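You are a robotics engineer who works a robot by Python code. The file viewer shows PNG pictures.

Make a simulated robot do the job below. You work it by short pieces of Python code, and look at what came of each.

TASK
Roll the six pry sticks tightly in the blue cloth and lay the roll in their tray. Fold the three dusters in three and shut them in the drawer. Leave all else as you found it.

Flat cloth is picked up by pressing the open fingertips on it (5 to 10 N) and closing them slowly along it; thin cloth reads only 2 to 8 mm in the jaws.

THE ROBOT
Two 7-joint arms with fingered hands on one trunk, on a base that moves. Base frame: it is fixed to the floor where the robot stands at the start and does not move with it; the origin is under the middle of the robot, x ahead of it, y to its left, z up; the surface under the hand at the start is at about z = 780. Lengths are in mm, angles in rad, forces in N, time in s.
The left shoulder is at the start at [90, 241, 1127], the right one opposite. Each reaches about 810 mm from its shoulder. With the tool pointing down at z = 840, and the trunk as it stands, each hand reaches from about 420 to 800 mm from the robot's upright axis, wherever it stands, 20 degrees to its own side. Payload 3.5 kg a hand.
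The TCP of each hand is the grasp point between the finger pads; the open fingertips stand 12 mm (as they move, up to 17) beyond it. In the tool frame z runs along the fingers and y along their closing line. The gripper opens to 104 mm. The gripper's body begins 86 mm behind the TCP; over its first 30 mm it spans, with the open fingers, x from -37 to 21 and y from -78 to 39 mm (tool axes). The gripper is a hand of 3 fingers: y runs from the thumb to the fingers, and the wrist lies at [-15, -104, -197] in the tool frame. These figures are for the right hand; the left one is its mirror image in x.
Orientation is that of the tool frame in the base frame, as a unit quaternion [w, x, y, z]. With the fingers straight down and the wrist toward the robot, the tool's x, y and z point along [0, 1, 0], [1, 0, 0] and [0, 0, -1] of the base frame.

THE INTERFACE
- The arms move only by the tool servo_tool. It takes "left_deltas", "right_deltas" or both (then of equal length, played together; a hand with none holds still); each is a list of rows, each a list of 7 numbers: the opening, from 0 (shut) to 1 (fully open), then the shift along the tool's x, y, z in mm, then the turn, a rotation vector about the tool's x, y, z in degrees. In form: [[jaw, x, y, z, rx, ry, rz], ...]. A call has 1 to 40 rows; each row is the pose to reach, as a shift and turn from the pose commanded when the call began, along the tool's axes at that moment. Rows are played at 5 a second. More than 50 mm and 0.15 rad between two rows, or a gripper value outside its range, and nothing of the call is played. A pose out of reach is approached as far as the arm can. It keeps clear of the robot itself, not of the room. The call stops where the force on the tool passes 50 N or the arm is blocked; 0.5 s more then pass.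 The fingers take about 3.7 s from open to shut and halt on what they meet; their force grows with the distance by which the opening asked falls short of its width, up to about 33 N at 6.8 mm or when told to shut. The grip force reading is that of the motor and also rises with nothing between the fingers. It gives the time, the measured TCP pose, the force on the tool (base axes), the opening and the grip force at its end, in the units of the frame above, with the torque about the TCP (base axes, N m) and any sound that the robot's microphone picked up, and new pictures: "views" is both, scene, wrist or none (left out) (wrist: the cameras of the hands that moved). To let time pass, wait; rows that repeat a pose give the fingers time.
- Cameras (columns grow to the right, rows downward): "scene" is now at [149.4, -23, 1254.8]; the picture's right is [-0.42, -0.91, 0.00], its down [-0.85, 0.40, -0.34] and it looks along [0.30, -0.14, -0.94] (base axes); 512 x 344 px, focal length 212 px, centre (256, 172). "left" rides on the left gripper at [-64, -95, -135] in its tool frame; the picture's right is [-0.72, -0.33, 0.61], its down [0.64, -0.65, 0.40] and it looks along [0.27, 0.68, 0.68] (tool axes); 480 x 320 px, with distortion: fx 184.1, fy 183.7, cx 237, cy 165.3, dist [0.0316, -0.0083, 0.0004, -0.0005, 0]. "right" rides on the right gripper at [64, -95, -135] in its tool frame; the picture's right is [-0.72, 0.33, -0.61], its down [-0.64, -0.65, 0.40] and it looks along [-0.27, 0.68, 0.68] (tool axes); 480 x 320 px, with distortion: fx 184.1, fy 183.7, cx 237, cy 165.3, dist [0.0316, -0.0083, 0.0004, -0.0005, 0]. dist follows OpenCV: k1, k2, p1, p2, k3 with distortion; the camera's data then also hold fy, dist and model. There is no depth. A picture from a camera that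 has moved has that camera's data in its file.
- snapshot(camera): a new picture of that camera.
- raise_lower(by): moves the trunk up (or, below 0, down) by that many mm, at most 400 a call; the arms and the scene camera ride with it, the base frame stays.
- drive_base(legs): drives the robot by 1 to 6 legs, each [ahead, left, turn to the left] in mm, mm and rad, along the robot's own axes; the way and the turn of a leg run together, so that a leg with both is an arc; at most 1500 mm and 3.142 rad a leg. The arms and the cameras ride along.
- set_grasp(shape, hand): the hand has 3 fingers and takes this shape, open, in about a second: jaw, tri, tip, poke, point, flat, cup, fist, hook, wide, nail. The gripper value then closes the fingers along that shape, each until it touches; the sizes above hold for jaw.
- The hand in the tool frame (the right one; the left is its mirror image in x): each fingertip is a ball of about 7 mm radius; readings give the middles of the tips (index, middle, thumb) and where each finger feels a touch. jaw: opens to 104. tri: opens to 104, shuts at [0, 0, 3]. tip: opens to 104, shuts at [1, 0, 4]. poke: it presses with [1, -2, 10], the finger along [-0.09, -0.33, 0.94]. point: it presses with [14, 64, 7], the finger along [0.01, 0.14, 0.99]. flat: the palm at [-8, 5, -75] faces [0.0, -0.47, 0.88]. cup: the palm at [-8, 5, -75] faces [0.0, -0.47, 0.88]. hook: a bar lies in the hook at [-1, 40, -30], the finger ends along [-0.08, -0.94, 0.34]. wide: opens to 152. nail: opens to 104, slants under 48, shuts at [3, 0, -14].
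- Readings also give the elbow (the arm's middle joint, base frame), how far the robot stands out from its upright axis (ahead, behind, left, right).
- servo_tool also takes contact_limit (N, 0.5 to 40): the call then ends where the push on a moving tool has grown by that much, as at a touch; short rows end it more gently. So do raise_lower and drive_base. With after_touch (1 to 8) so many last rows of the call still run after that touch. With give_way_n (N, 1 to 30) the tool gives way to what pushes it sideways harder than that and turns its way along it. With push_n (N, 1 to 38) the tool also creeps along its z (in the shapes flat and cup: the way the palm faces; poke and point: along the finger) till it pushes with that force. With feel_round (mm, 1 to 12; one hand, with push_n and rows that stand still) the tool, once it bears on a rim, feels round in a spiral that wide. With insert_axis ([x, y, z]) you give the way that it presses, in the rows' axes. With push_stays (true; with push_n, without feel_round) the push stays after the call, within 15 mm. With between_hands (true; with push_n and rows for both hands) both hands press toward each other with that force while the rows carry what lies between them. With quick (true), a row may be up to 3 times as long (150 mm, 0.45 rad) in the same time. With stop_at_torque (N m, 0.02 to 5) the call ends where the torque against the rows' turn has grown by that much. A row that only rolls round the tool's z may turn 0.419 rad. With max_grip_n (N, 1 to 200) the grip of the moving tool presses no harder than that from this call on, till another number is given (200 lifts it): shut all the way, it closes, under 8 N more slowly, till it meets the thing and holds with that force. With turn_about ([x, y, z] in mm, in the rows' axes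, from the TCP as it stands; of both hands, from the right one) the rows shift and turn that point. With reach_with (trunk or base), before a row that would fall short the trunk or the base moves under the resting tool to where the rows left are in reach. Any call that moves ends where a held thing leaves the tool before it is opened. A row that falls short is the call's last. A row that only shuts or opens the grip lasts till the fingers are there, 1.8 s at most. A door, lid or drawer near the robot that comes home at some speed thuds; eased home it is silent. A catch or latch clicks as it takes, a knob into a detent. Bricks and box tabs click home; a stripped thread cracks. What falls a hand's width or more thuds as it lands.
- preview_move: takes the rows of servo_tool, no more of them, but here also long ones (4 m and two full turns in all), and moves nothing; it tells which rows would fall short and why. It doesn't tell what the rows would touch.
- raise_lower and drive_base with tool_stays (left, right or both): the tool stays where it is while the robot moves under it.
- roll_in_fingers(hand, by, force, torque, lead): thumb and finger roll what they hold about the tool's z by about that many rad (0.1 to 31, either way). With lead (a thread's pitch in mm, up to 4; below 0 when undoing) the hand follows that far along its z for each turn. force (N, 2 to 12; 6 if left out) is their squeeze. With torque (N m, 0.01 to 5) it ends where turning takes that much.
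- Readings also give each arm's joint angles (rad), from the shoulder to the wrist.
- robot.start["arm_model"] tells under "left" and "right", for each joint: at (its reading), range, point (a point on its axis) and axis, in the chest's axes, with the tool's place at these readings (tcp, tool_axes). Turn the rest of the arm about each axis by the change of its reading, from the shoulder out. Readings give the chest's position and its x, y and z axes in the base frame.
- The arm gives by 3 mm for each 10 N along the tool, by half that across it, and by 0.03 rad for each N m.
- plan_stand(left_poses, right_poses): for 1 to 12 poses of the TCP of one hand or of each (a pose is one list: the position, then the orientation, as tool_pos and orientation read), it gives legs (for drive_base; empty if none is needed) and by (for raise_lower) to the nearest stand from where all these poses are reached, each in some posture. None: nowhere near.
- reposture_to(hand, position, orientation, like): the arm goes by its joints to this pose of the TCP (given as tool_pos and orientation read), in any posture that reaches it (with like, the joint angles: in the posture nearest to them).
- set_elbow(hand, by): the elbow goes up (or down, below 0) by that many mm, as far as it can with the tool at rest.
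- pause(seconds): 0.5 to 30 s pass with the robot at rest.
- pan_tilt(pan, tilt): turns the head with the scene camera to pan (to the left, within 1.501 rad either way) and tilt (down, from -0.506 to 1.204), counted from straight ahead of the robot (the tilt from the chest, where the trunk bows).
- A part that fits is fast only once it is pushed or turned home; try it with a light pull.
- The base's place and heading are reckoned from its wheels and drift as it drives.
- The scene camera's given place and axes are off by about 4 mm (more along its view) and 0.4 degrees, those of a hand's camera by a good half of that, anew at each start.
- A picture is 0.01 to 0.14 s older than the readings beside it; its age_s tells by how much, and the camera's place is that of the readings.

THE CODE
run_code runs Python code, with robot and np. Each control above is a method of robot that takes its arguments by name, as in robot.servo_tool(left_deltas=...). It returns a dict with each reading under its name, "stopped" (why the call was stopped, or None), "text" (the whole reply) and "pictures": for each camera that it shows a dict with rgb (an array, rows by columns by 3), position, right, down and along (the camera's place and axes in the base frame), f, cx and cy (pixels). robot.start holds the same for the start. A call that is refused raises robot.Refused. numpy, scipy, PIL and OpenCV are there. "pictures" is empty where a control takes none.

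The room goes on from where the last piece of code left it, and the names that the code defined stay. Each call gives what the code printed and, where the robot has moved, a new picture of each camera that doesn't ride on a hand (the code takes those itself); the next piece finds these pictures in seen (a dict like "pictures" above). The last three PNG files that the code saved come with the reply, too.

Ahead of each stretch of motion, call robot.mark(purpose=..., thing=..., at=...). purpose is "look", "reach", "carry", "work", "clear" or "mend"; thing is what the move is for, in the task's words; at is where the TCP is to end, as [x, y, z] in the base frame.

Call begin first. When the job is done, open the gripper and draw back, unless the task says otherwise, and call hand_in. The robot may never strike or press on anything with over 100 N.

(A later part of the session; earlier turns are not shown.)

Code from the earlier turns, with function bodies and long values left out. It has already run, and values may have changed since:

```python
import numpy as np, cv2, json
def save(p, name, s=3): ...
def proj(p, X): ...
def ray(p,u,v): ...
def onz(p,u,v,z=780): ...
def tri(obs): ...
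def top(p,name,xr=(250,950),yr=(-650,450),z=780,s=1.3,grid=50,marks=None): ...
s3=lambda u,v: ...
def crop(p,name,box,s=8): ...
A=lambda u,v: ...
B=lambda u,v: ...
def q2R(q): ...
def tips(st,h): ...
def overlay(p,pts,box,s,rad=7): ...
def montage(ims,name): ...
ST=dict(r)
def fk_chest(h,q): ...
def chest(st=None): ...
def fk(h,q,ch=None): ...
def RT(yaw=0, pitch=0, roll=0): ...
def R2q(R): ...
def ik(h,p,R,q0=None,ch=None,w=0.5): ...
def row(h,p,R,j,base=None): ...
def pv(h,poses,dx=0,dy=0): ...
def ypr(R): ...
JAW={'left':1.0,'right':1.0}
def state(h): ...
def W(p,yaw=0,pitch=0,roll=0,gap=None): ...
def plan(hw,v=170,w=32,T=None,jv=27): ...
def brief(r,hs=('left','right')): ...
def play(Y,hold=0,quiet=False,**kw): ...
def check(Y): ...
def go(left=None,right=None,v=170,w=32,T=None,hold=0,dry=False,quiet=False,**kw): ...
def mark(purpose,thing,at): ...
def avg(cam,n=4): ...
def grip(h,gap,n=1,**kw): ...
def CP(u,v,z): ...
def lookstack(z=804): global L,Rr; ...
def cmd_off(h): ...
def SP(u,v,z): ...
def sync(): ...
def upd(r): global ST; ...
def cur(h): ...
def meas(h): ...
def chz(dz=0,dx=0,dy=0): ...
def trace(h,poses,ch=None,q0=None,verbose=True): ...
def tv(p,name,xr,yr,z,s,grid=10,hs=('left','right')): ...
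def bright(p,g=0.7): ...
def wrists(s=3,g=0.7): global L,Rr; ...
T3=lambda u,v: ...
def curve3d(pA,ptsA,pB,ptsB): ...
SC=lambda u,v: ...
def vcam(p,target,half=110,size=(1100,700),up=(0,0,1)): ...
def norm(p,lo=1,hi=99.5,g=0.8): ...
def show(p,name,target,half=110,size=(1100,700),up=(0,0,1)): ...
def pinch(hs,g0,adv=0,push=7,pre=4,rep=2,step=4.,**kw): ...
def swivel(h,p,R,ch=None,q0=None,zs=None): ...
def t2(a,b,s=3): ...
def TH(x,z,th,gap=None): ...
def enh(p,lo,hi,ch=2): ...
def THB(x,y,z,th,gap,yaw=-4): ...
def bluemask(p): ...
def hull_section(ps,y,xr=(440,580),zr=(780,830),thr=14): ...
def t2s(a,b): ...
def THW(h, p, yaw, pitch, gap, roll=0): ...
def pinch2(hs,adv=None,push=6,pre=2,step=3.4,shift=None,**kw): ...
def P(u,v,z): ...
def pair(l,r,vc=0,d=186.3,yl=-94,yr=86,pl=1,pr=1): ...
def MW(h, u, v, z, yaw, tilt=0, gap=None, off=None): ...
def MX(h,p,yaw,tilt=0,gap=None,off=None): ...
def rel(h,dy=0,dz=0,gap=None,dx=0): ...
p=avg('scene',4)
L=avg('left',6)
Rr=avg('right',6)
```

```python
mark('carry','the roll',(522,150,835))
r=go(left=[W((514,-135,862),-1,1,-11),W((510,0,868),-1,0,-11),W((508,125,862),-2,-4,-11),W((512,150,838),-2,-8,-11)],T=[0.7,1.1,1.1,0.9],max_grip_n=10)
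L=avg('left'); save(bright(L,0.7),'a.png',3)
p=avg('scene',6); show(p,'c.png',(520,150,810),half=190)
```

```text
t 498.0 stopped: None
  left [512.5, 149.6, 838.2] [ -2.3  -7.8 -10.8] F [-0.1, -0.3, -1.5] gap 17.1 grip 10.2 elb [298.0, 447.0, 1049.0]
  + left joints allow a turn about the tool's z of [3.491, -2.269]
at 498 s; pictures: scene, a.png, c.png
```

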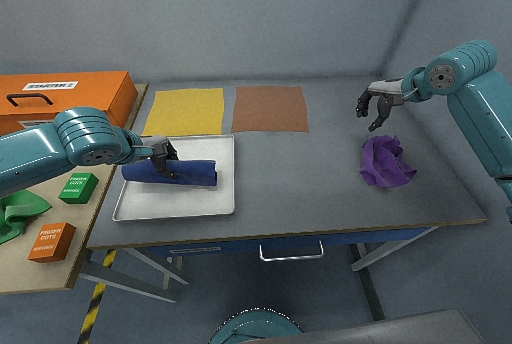

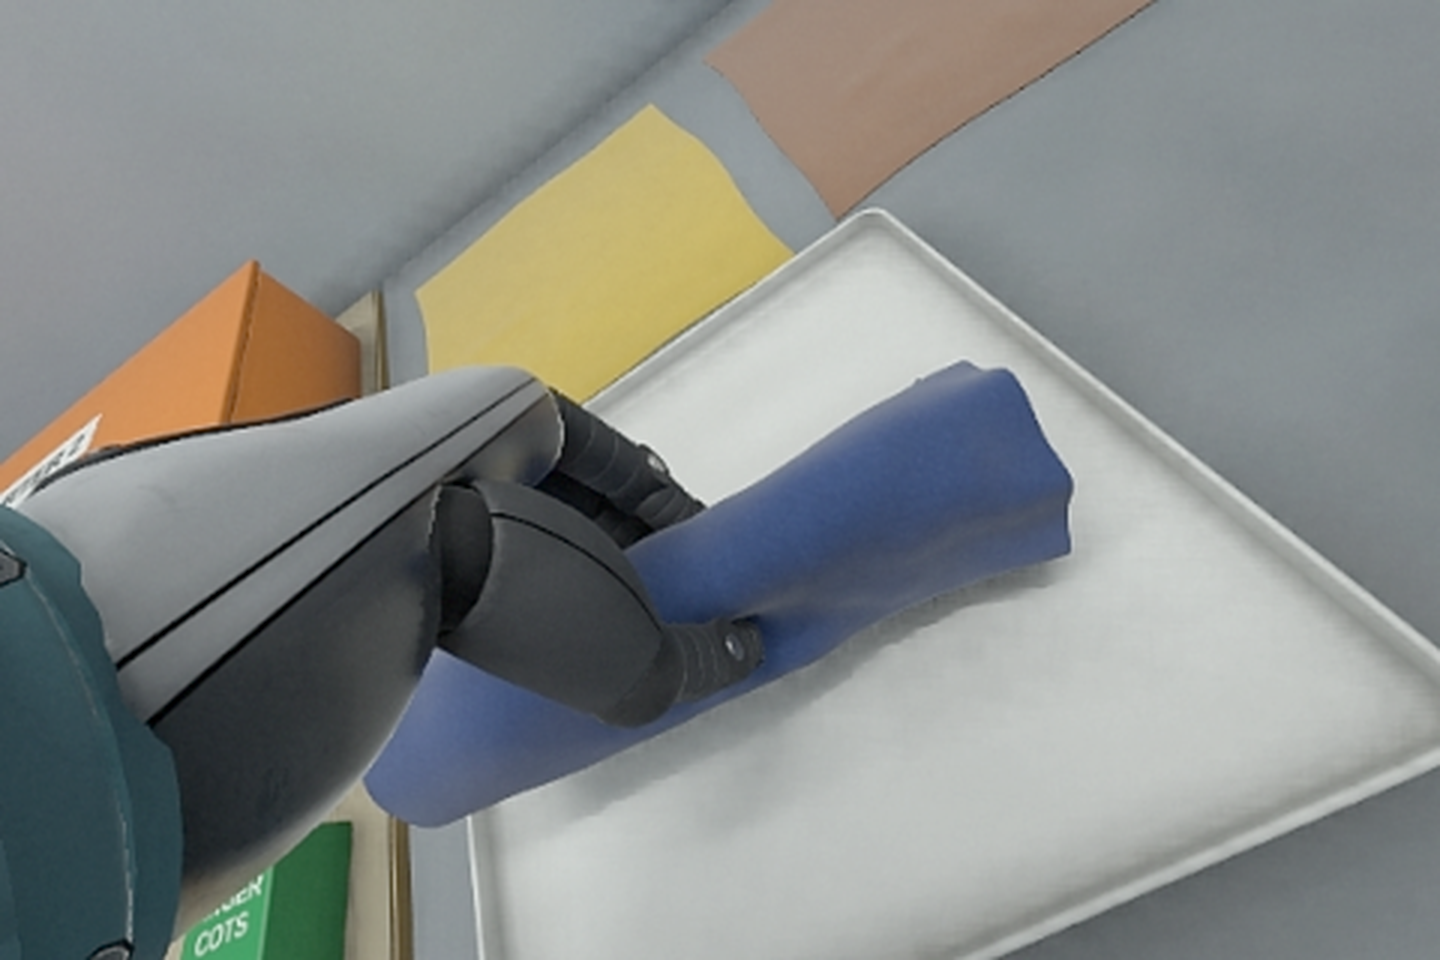

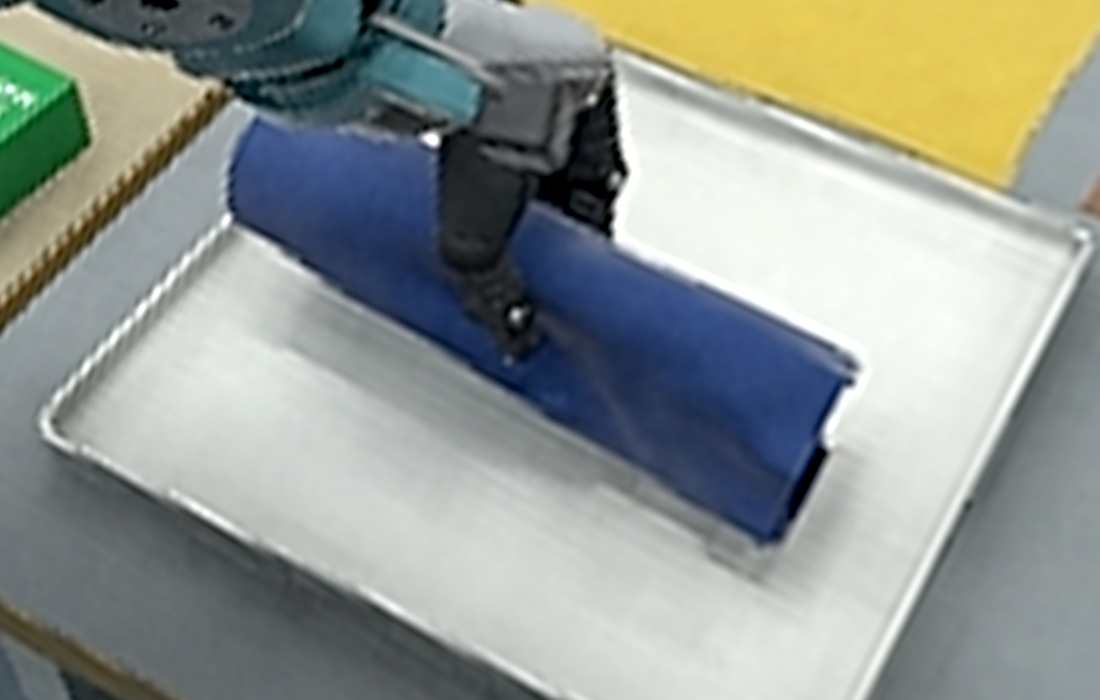

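```python
mark('carry','the roll',(527,149,810))
r=go(left=[W((517,149,825),-2,-12,-7),W((528,149,809),-2,-17,-2)],T=[0.6,0.8],max_grip_n=10,contact_limit=4)
L=avg('left'); save(bright(L,0.7),'a.png',3)
p=avg('scene',6); show(p,'c.png',(520,150,810),half=190)
```

```text
t 500.4 stopped: stopped in row 7 (left hand): the force on the tool changed by as much as was asked; the commanded pose now lies on the row's line, as far along as the tool got
  left [526.5, 148.4, 812.5] [ -2.1 -16.9  -2.4] F [-0.5, -0.5, 0.3] gap 16.8 grip 9.7 elb [332.0, 407.0, 1050.0]
  + left_touch [None, None, [-0.4, -4.5, 0.9]]
  + left joints allow a turn about the tool's z of [2.094, -2.094]
  + stopped in row 7 (left hand) the force on the tool changed by as much as was asked; the commanded pose now lies on the row's line, as far along as the tool got
at 500 s; pictures: scene, a.png, c.png
```

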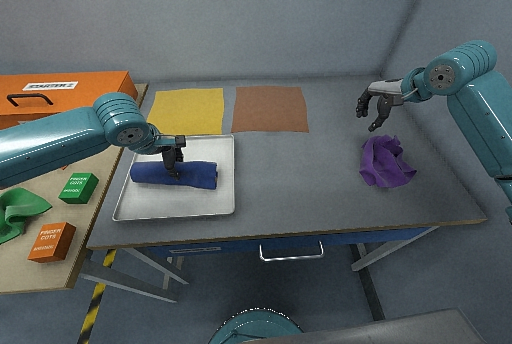

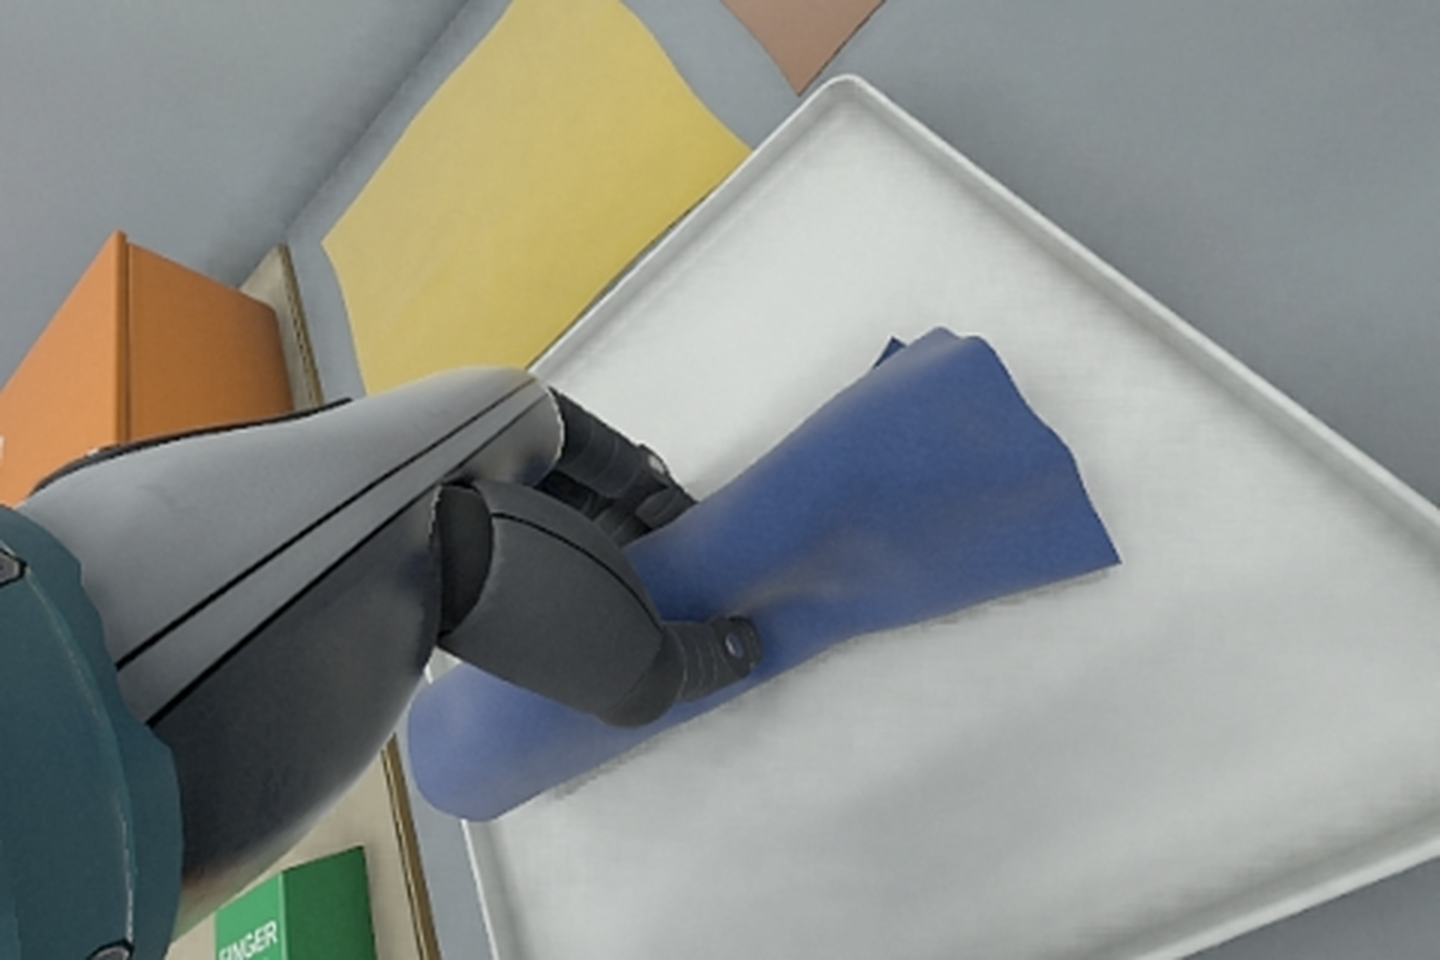

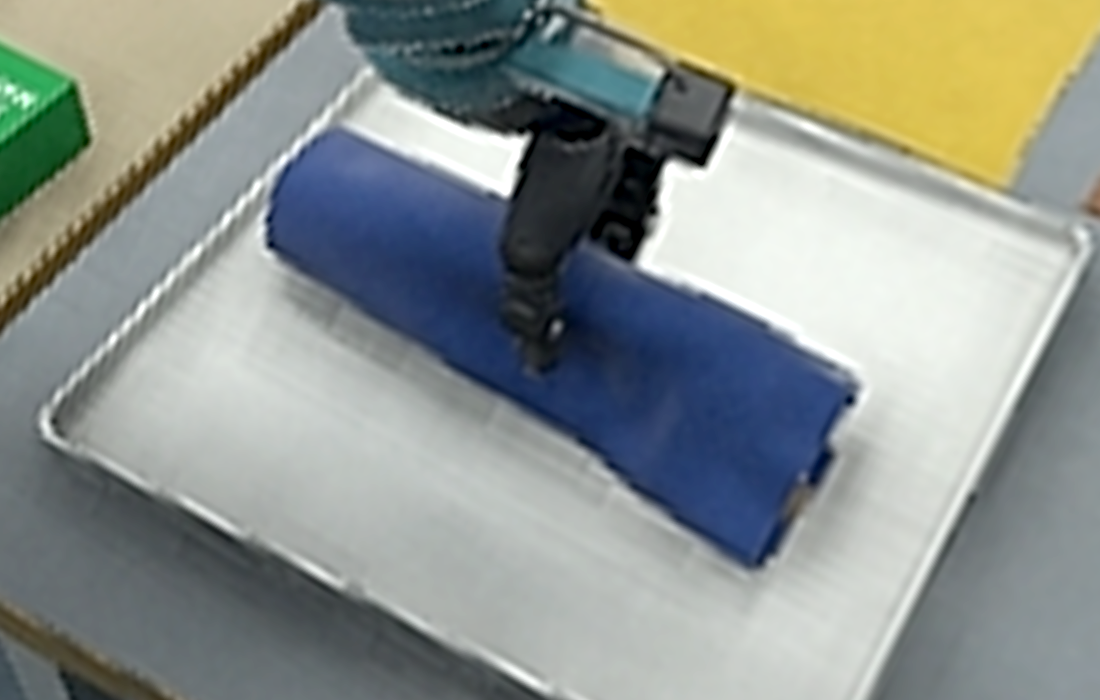

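```python
mark('clear','the roll',(520,120,885))
JAW['left']=16.8/104
r=go(left=[W((527,148.5,812.5),-2,-14,-1,gap=36),W((527,148.5,814),-2,-8,0,gap=66),W((526,147,850),-2,-3,0,gap=72),W((530,140,890),-2,0,0,gap=72)],T=[1.0,1.2,0.6,0.6],max_grip_n=200)
L=avg('left'); save(bright(L,0.7),'a.png',3)
p=avg('scene',8); show(p,'c.png',(520,150,800),half=170)
top(L,'b.png',xr=(450,620),yr=(0,300),z=797,s=4.2,grid=10)
```

```text
t 504.2 stopped: None
  left [529.2, 141.0, 889.7] [-1.6  0.1 -0.2] F [-0.4, -0.3, -0.5] gap 72.0 grip 0.0 elb [327.0, 422.0, 1074.0]
  + left joints allow a turn about the tool's z of [3.84, -1.92]
at 504 s; pictures: scene, a.png, c.png, b.png
```

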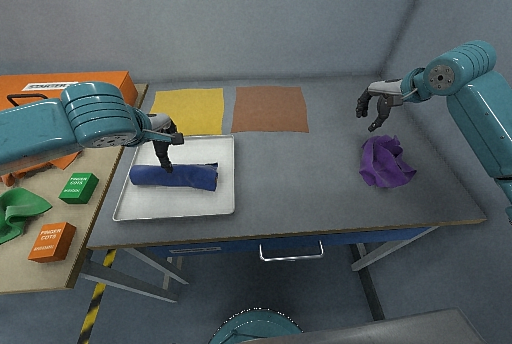

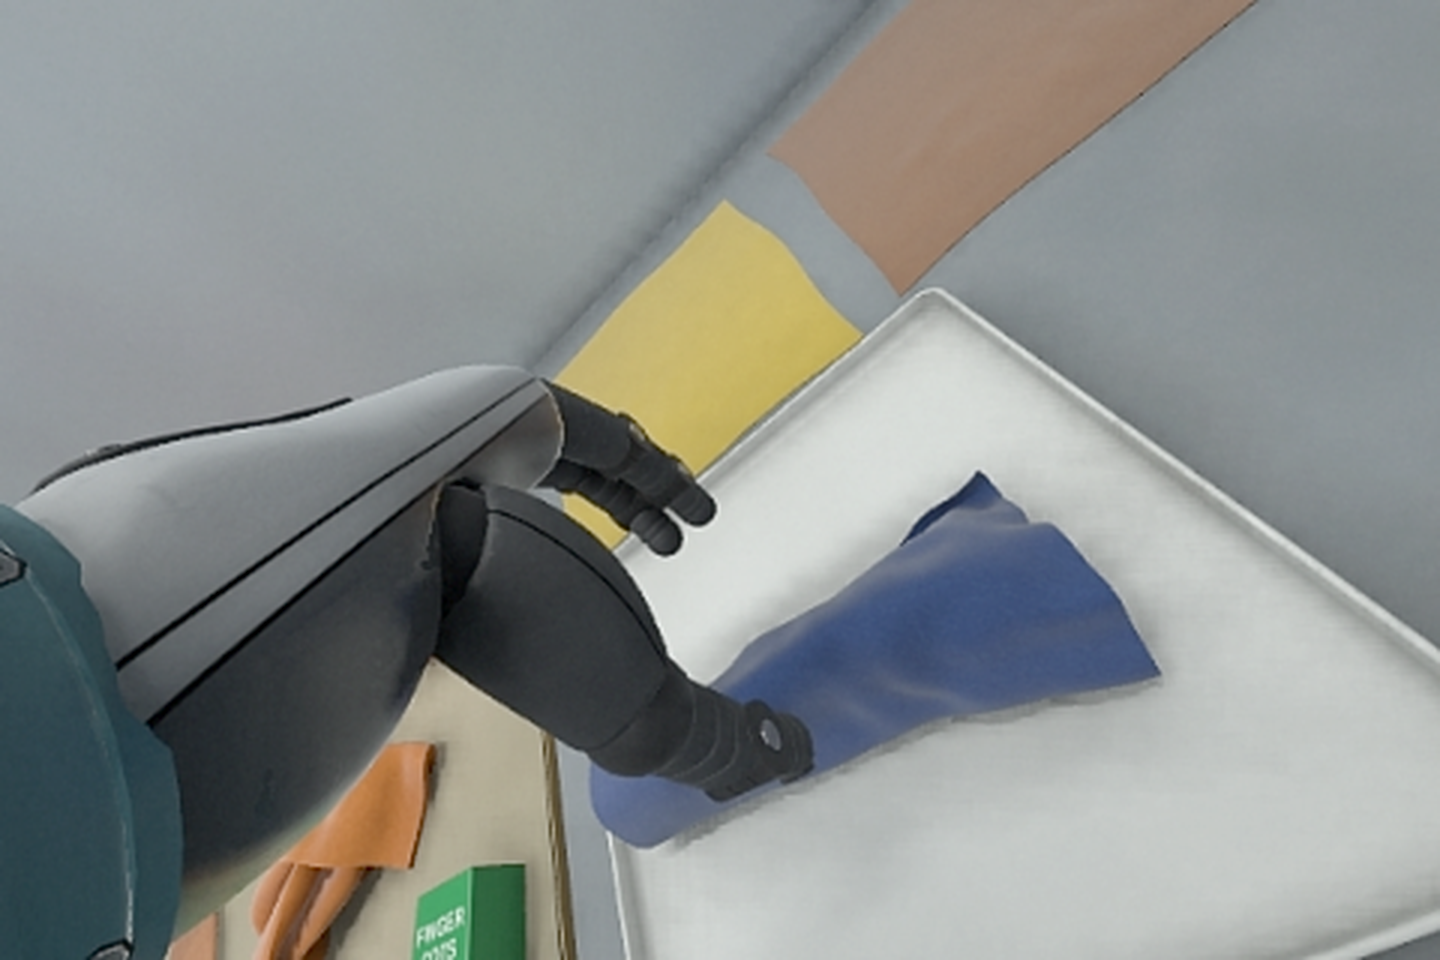

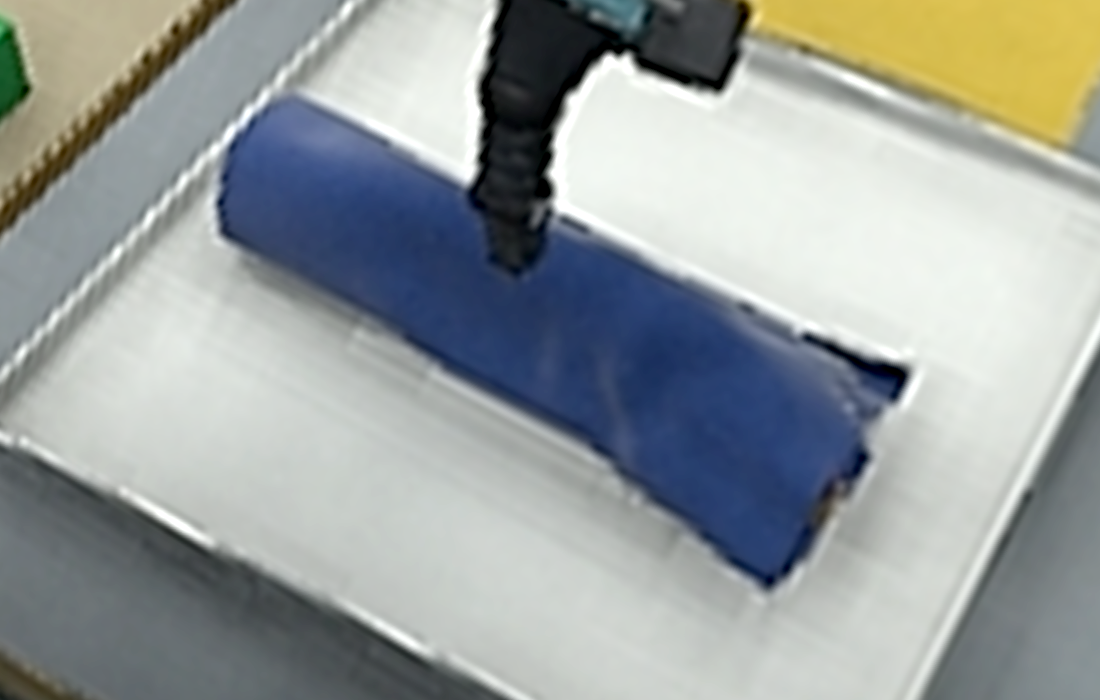

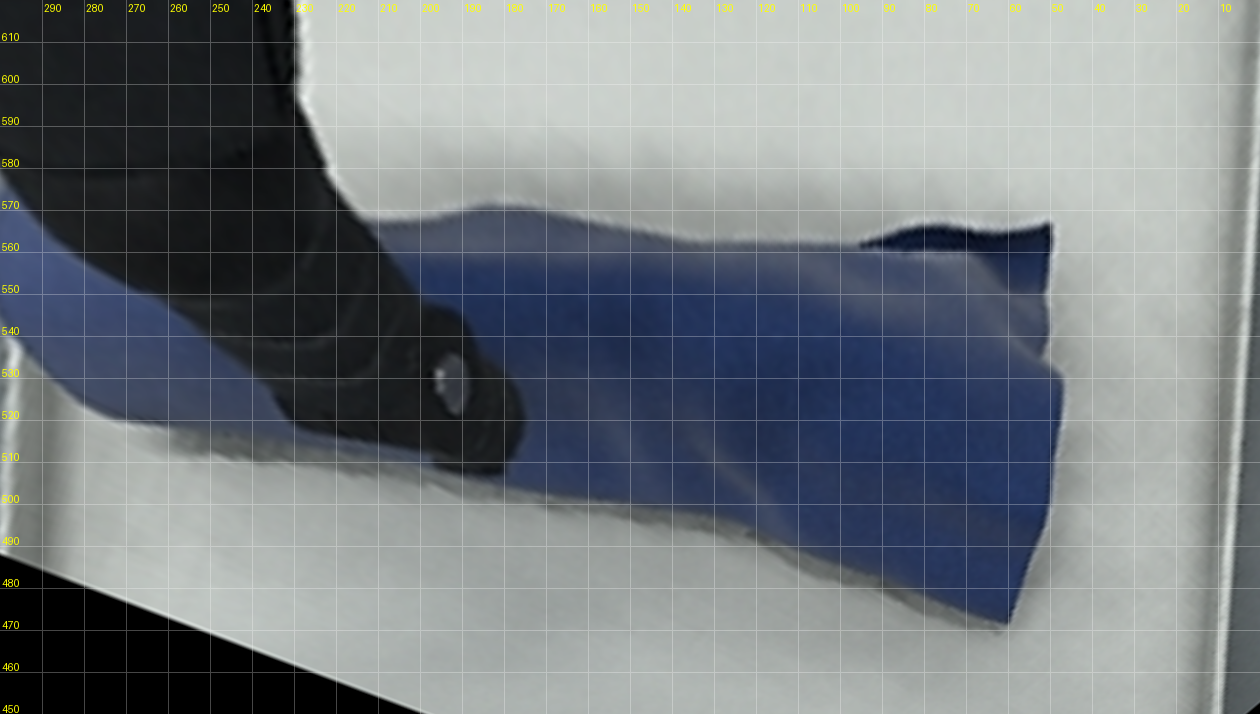

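```python
p=avg('scene',24); show(p,'c.png',(515,55,797),half=60)
L=avg('left',8); show(L,'a.png',(520,75,797),half=70)
top(p,'b.png',xr=(440,620),yr=(0,300),z=797,s=4.2,grid=10)
def t3(a,b,s=3): return tri([(L,(a[0]+.5)/s-.5,(a[1]+.5)/s-.5),(p,b[0],b[1])])
print(proj(p,np.array([[470,58,786],[500,52,797],[530,48,810],[566,50,800]])))
crop(p,'d.png',(190,150,230,200),18)
```

```text
[[214.78531018 192.60735918]
 [216.00612753 180.61759429]
 [216.33390455 168.64424408]
 [215.7118731  160.78766237]]
at 504 s; pictures: a.png, b.png, d.png
```

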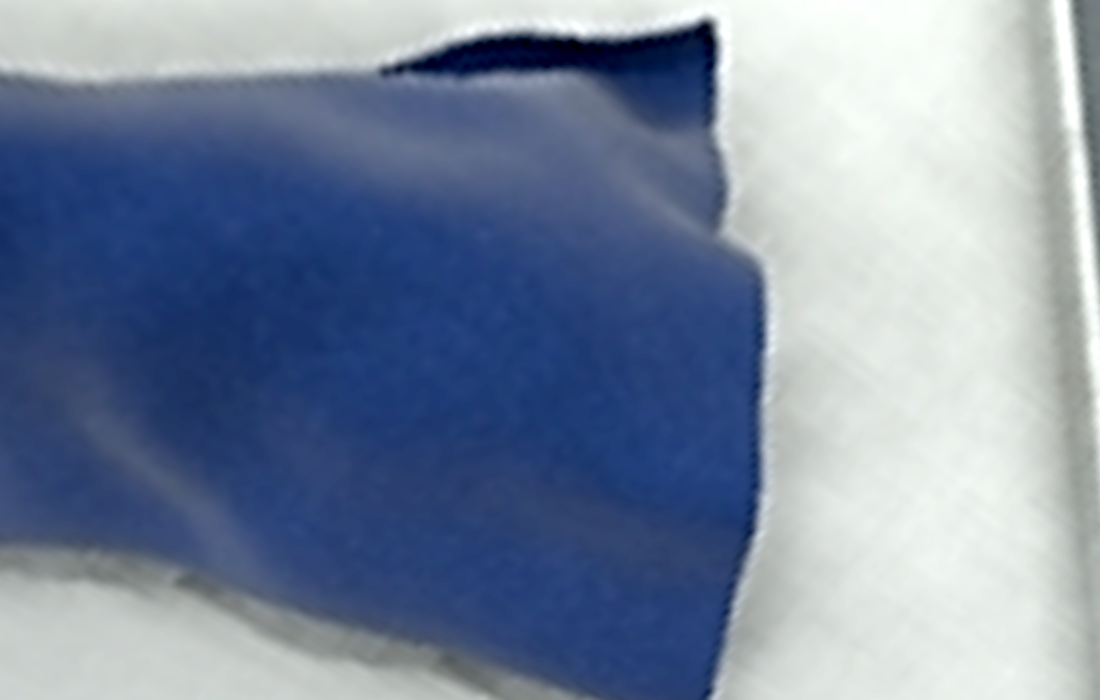

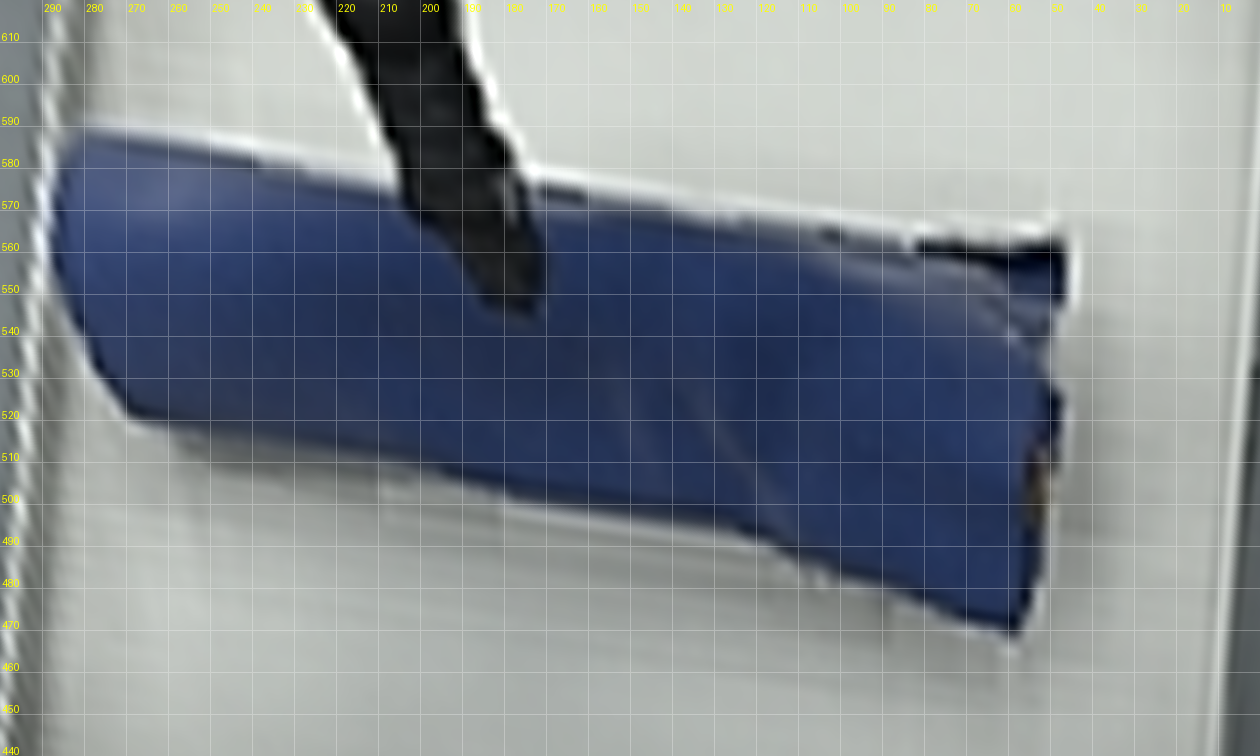

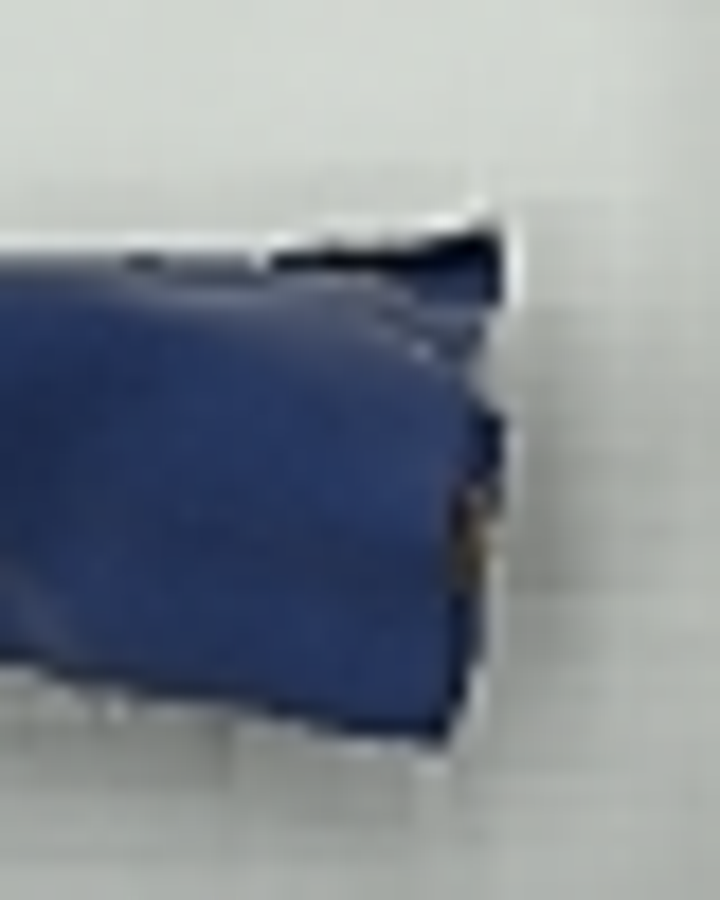

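```python
mark('look','the roll',(530,-50,835))
r=go(left=[W((600,165,905),-5,-4,0,gap=40),W((665,185,915),-8,-8,0,gap=40)],right=[W((555,-200,875),45,16,0,gap=20),W((535,-55,838),84,36,0,gap=10)],T=[1.5,1.5])
wrists()
show(Rr,'b.png',(510,55,797),half=70)
top(L,'c.png',xr=(440,620),yr=(0,300),z=797,s=4.2,grid=10)
```

```text
t 507.7 stopped: None
  left [664.9, 184.6, 915.3] [-7.9 -8.  -0.1] F [-0.4, -0.7, -0.6] gap 38.7 grip 0.1 elb [363.0, 370.0, 1099.0]
  right [533.7, -55.0, 837.7] [84.2 35.9 -0.1] F [1.5, -1.0, 1.4] gap 10.2 grip 0.1 elb [265.0, -344.0, 901.0]
  + left joints allow a turn about the tool's z of [1.047, -1.396]
  + right joints allow a turn about the tool's z of [2.618, -2.094]
at 508 s; pictures: scene, a.png, b.png, c.png
```

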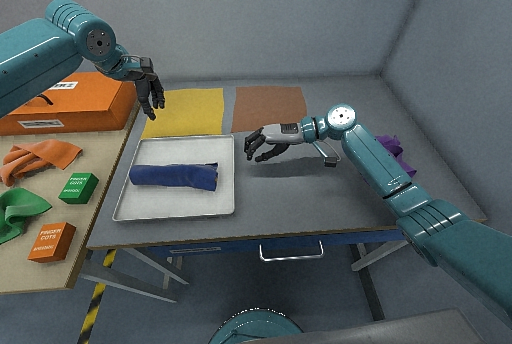

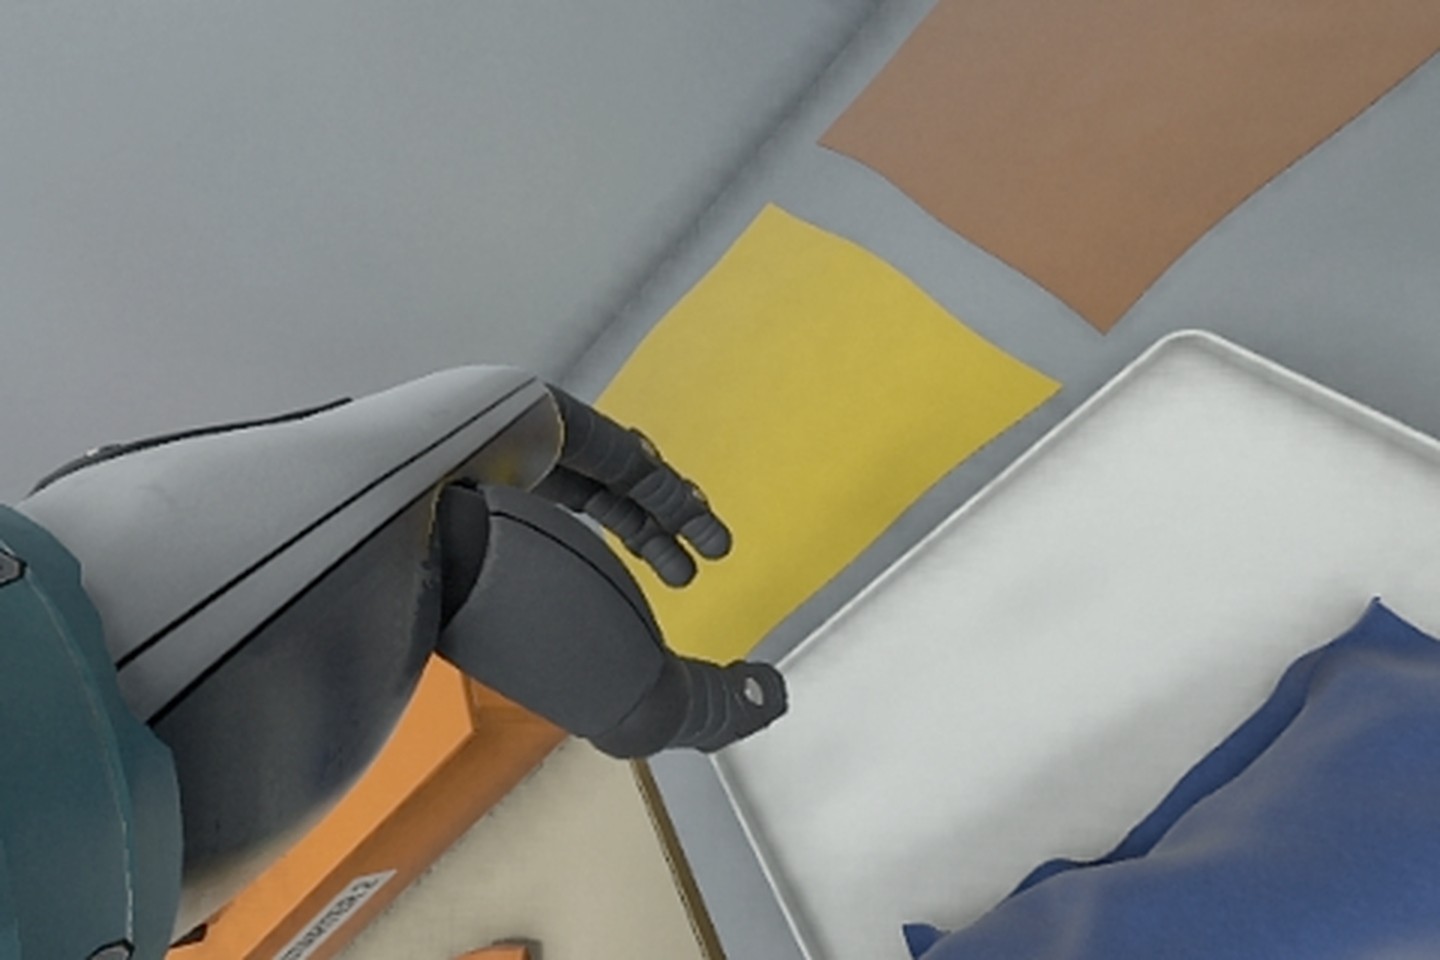

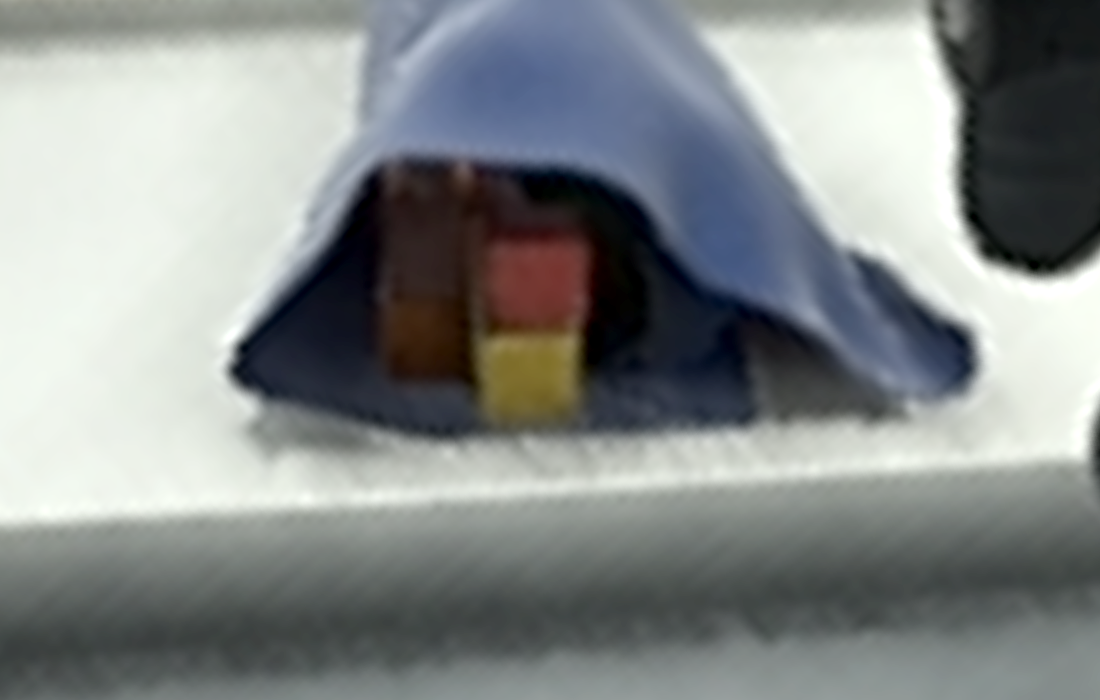

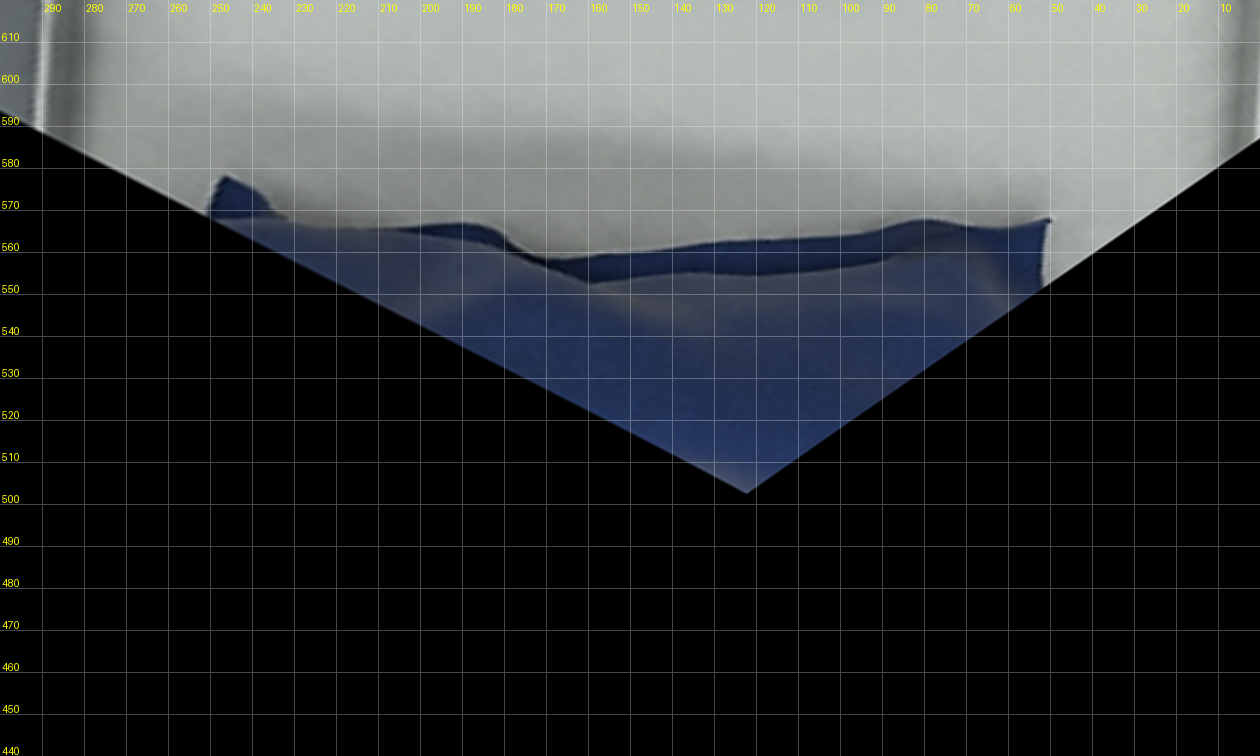

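```python
q=show(Rr,'b.png',(510,55,797),half=70)
for nm,px,z in [('yellow bottom',(530,426),786),('cloth edge',(530,437),785),('orange bottom',(425,381),786),('top edge',(480,160),817),('near flare',(232,372),790),('inner far',(752,418),785),('valley',(915,402),785)]:
    print(nm,onz(q,px[0],px[1],z).round(1))
w=[THW('right',(506,0,822),84,42,70),THW('right',(507,35,799),84,42,84)]
print(np.round(w))
mark('mend','pry sticks',w[-1])
r=go(right=w,T=[2.2,1.0])
print(tips(ST,'right'))
wrists()
show(Rr,'c.png',(510,55,797),half=70)
```

```text
yellow bottom [507.8  57.1 786. ]
cloth edge [507.5  55.7 785. ]
orange bottom [497.2  76.5 786. ]
top edge [504.9  75.3 817. ]
near flare [471.   74.7 790. ]
inner far [537.5  56.1 785. ]
valley [560.7  57.1 785. ]
[[509.  30. 853.  84.  42.   0.   1.]
 [511.  70. 835.  84.  42.   0.   1.]]
t 511.4 stopped: None
  right [510.6, 70.4, 834.1] [83.8 42.1  0. ] F [0.6, -1.0, 1.6] gap 86.7 grip 0.0 elb [260.0, -275.0, 877.0]
  + right joints allow a turn about the tool's z of [1.222, -2.269]
[[509.06981105 110.32949181 862.99003645]
 [525.62685737 108.10005158 863.92481632]
 [506.74512608  35.61177229 798.25953181]]
at 511 s; pictures: scene, a.png, b.png, c.png
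```

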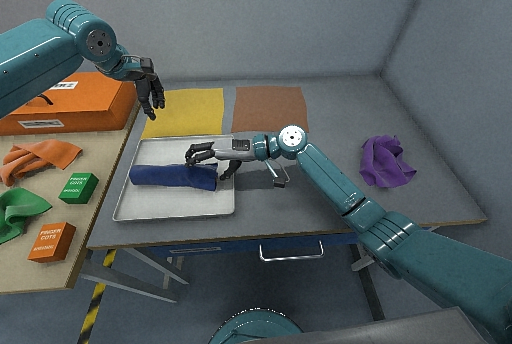

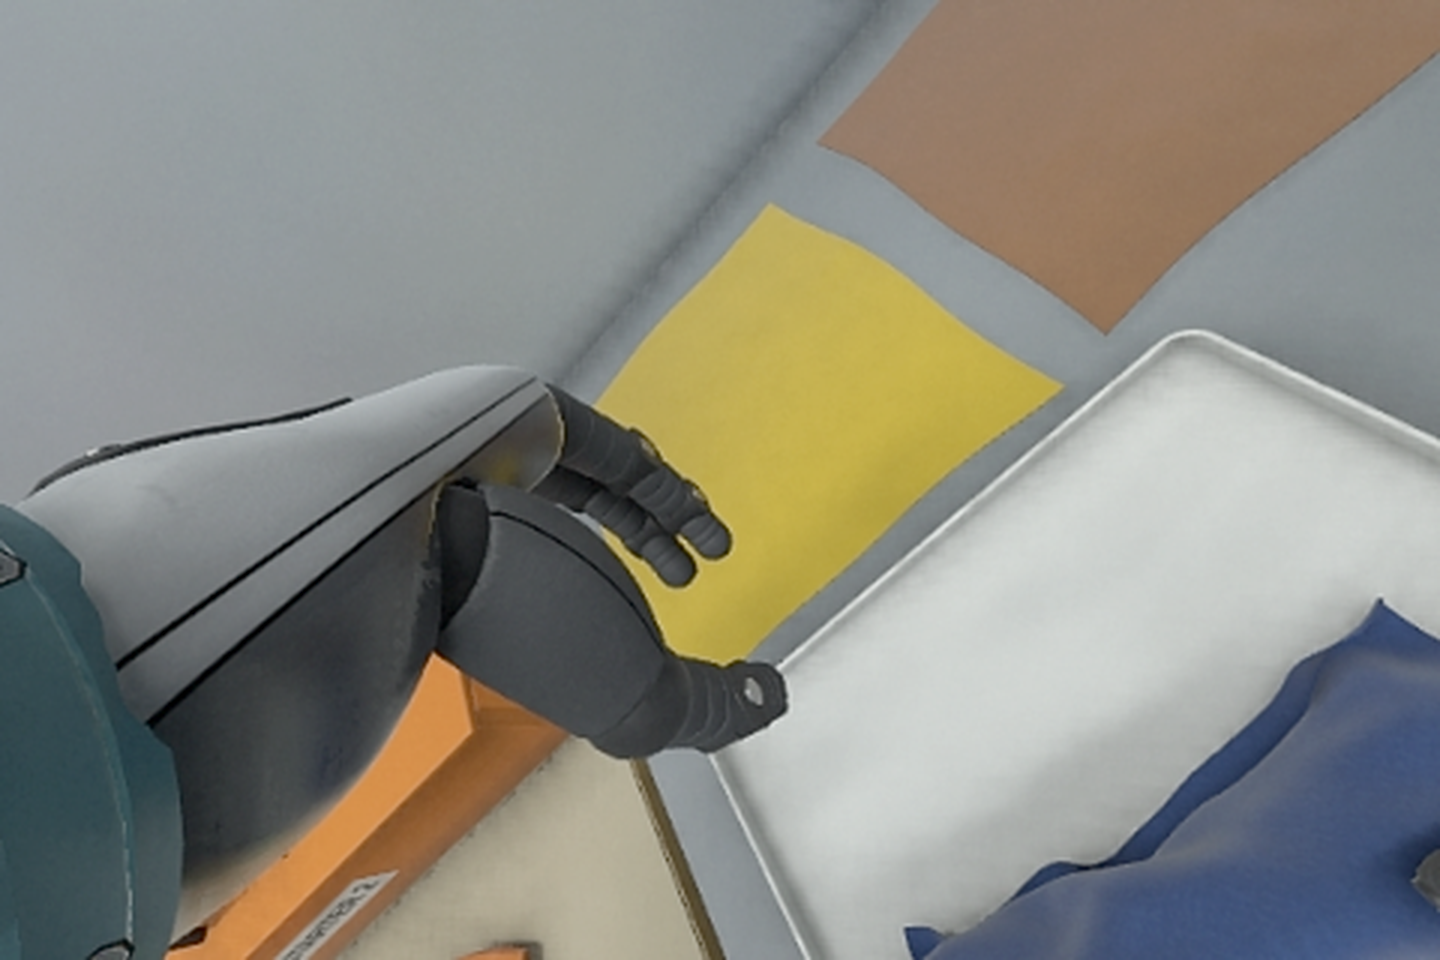

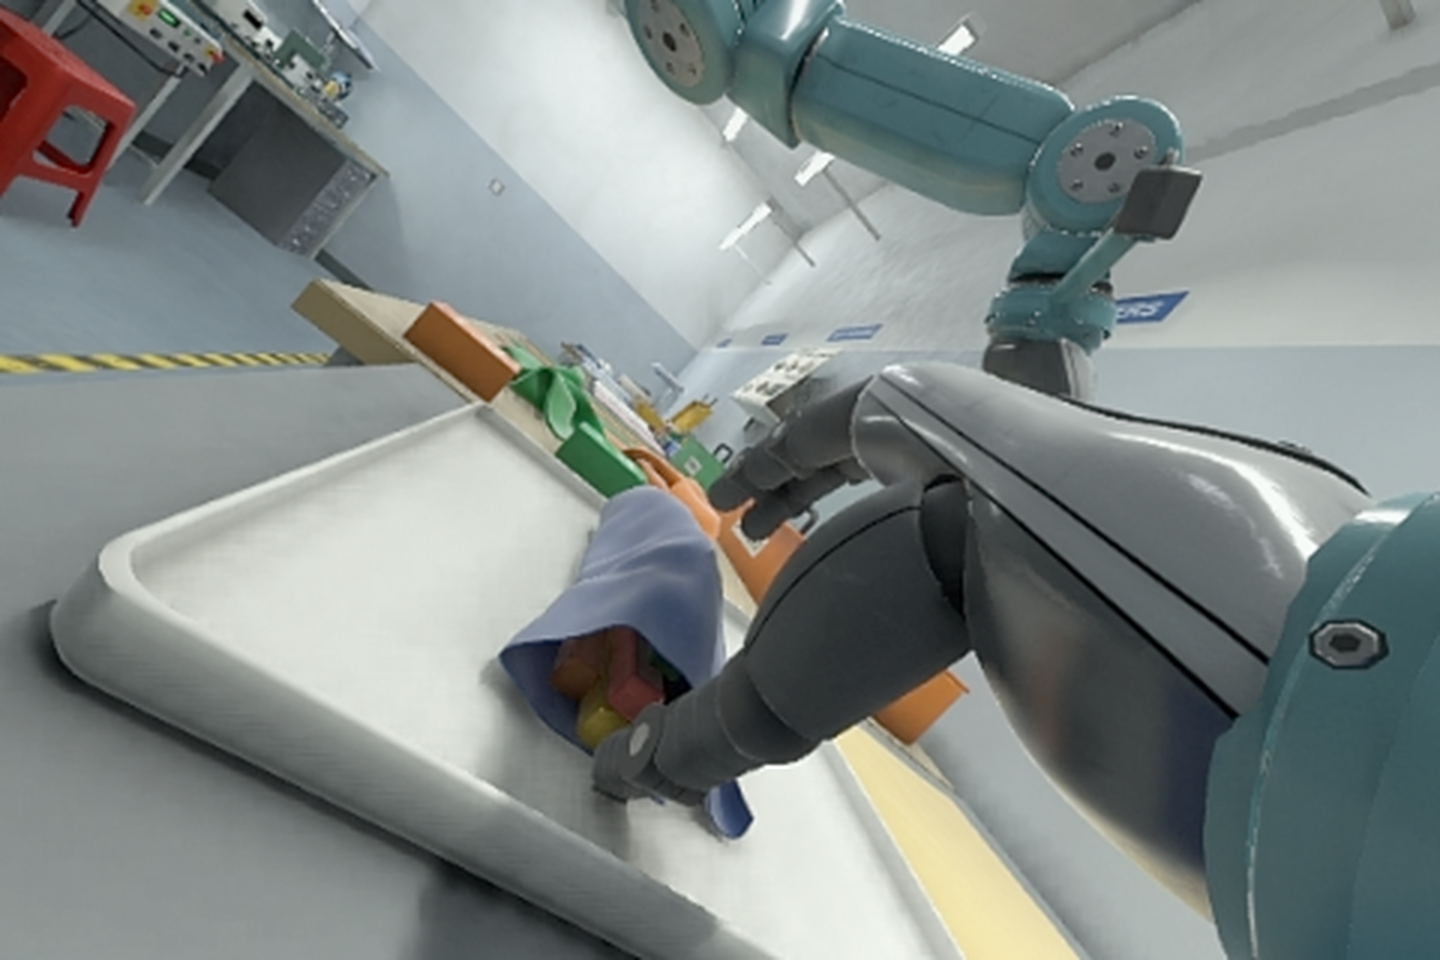

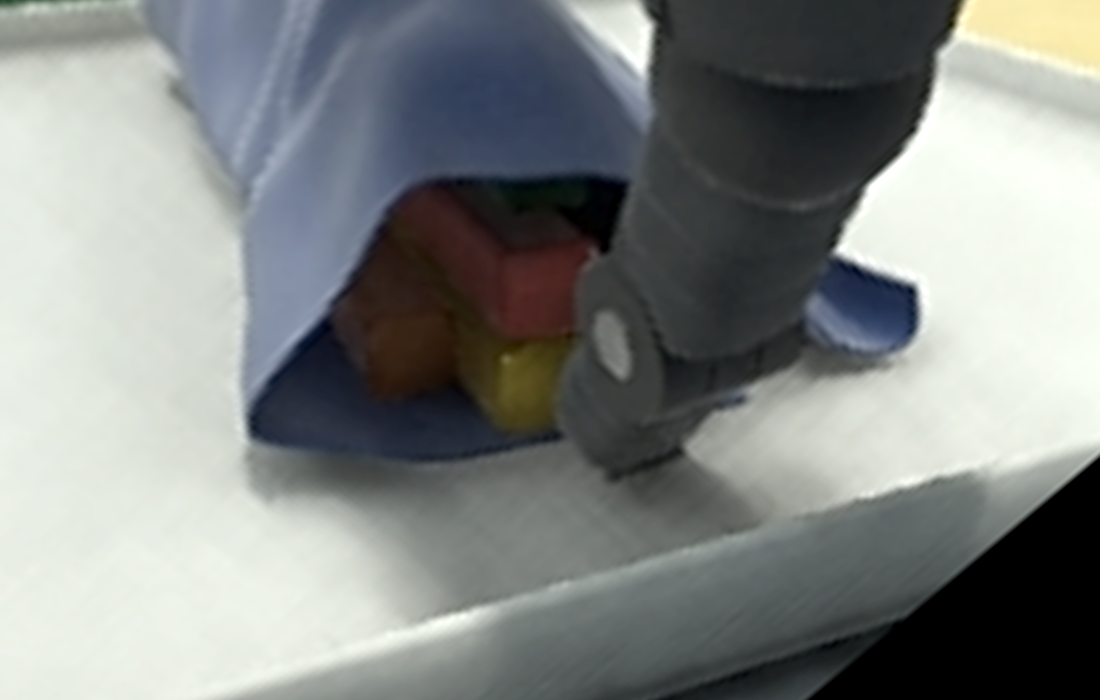

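```python
w=THW('right',(510,68,800),84,42,84)
mark('mend','pry sticks',w)
r=go(right=[w],T=[1.4],contact_limit=4)
print(tips(ST,'right'))
wrists()
show(Rr,'c.png',(510,60,797),half=70)
```

```text
t 513.4 stopped: None
  right [514.0, 103.0, 835.6] [83.7 42.   0.1] F [2.1, -1.1, 1.4] gap 82.2 grip 0.1 elb [269.0, -252.0, 881.0]
  + right joints allow a turn about the tool's z of [1.047, -2.094]
[[512.56940675 142.98499205 864.41828957]
 [529.12294534 140.72576364 865.34362591]
 [509.33233608  67.11044861 800.16819205]]
at 514 s; pictures: scene, a.png, b.png, c.png
```

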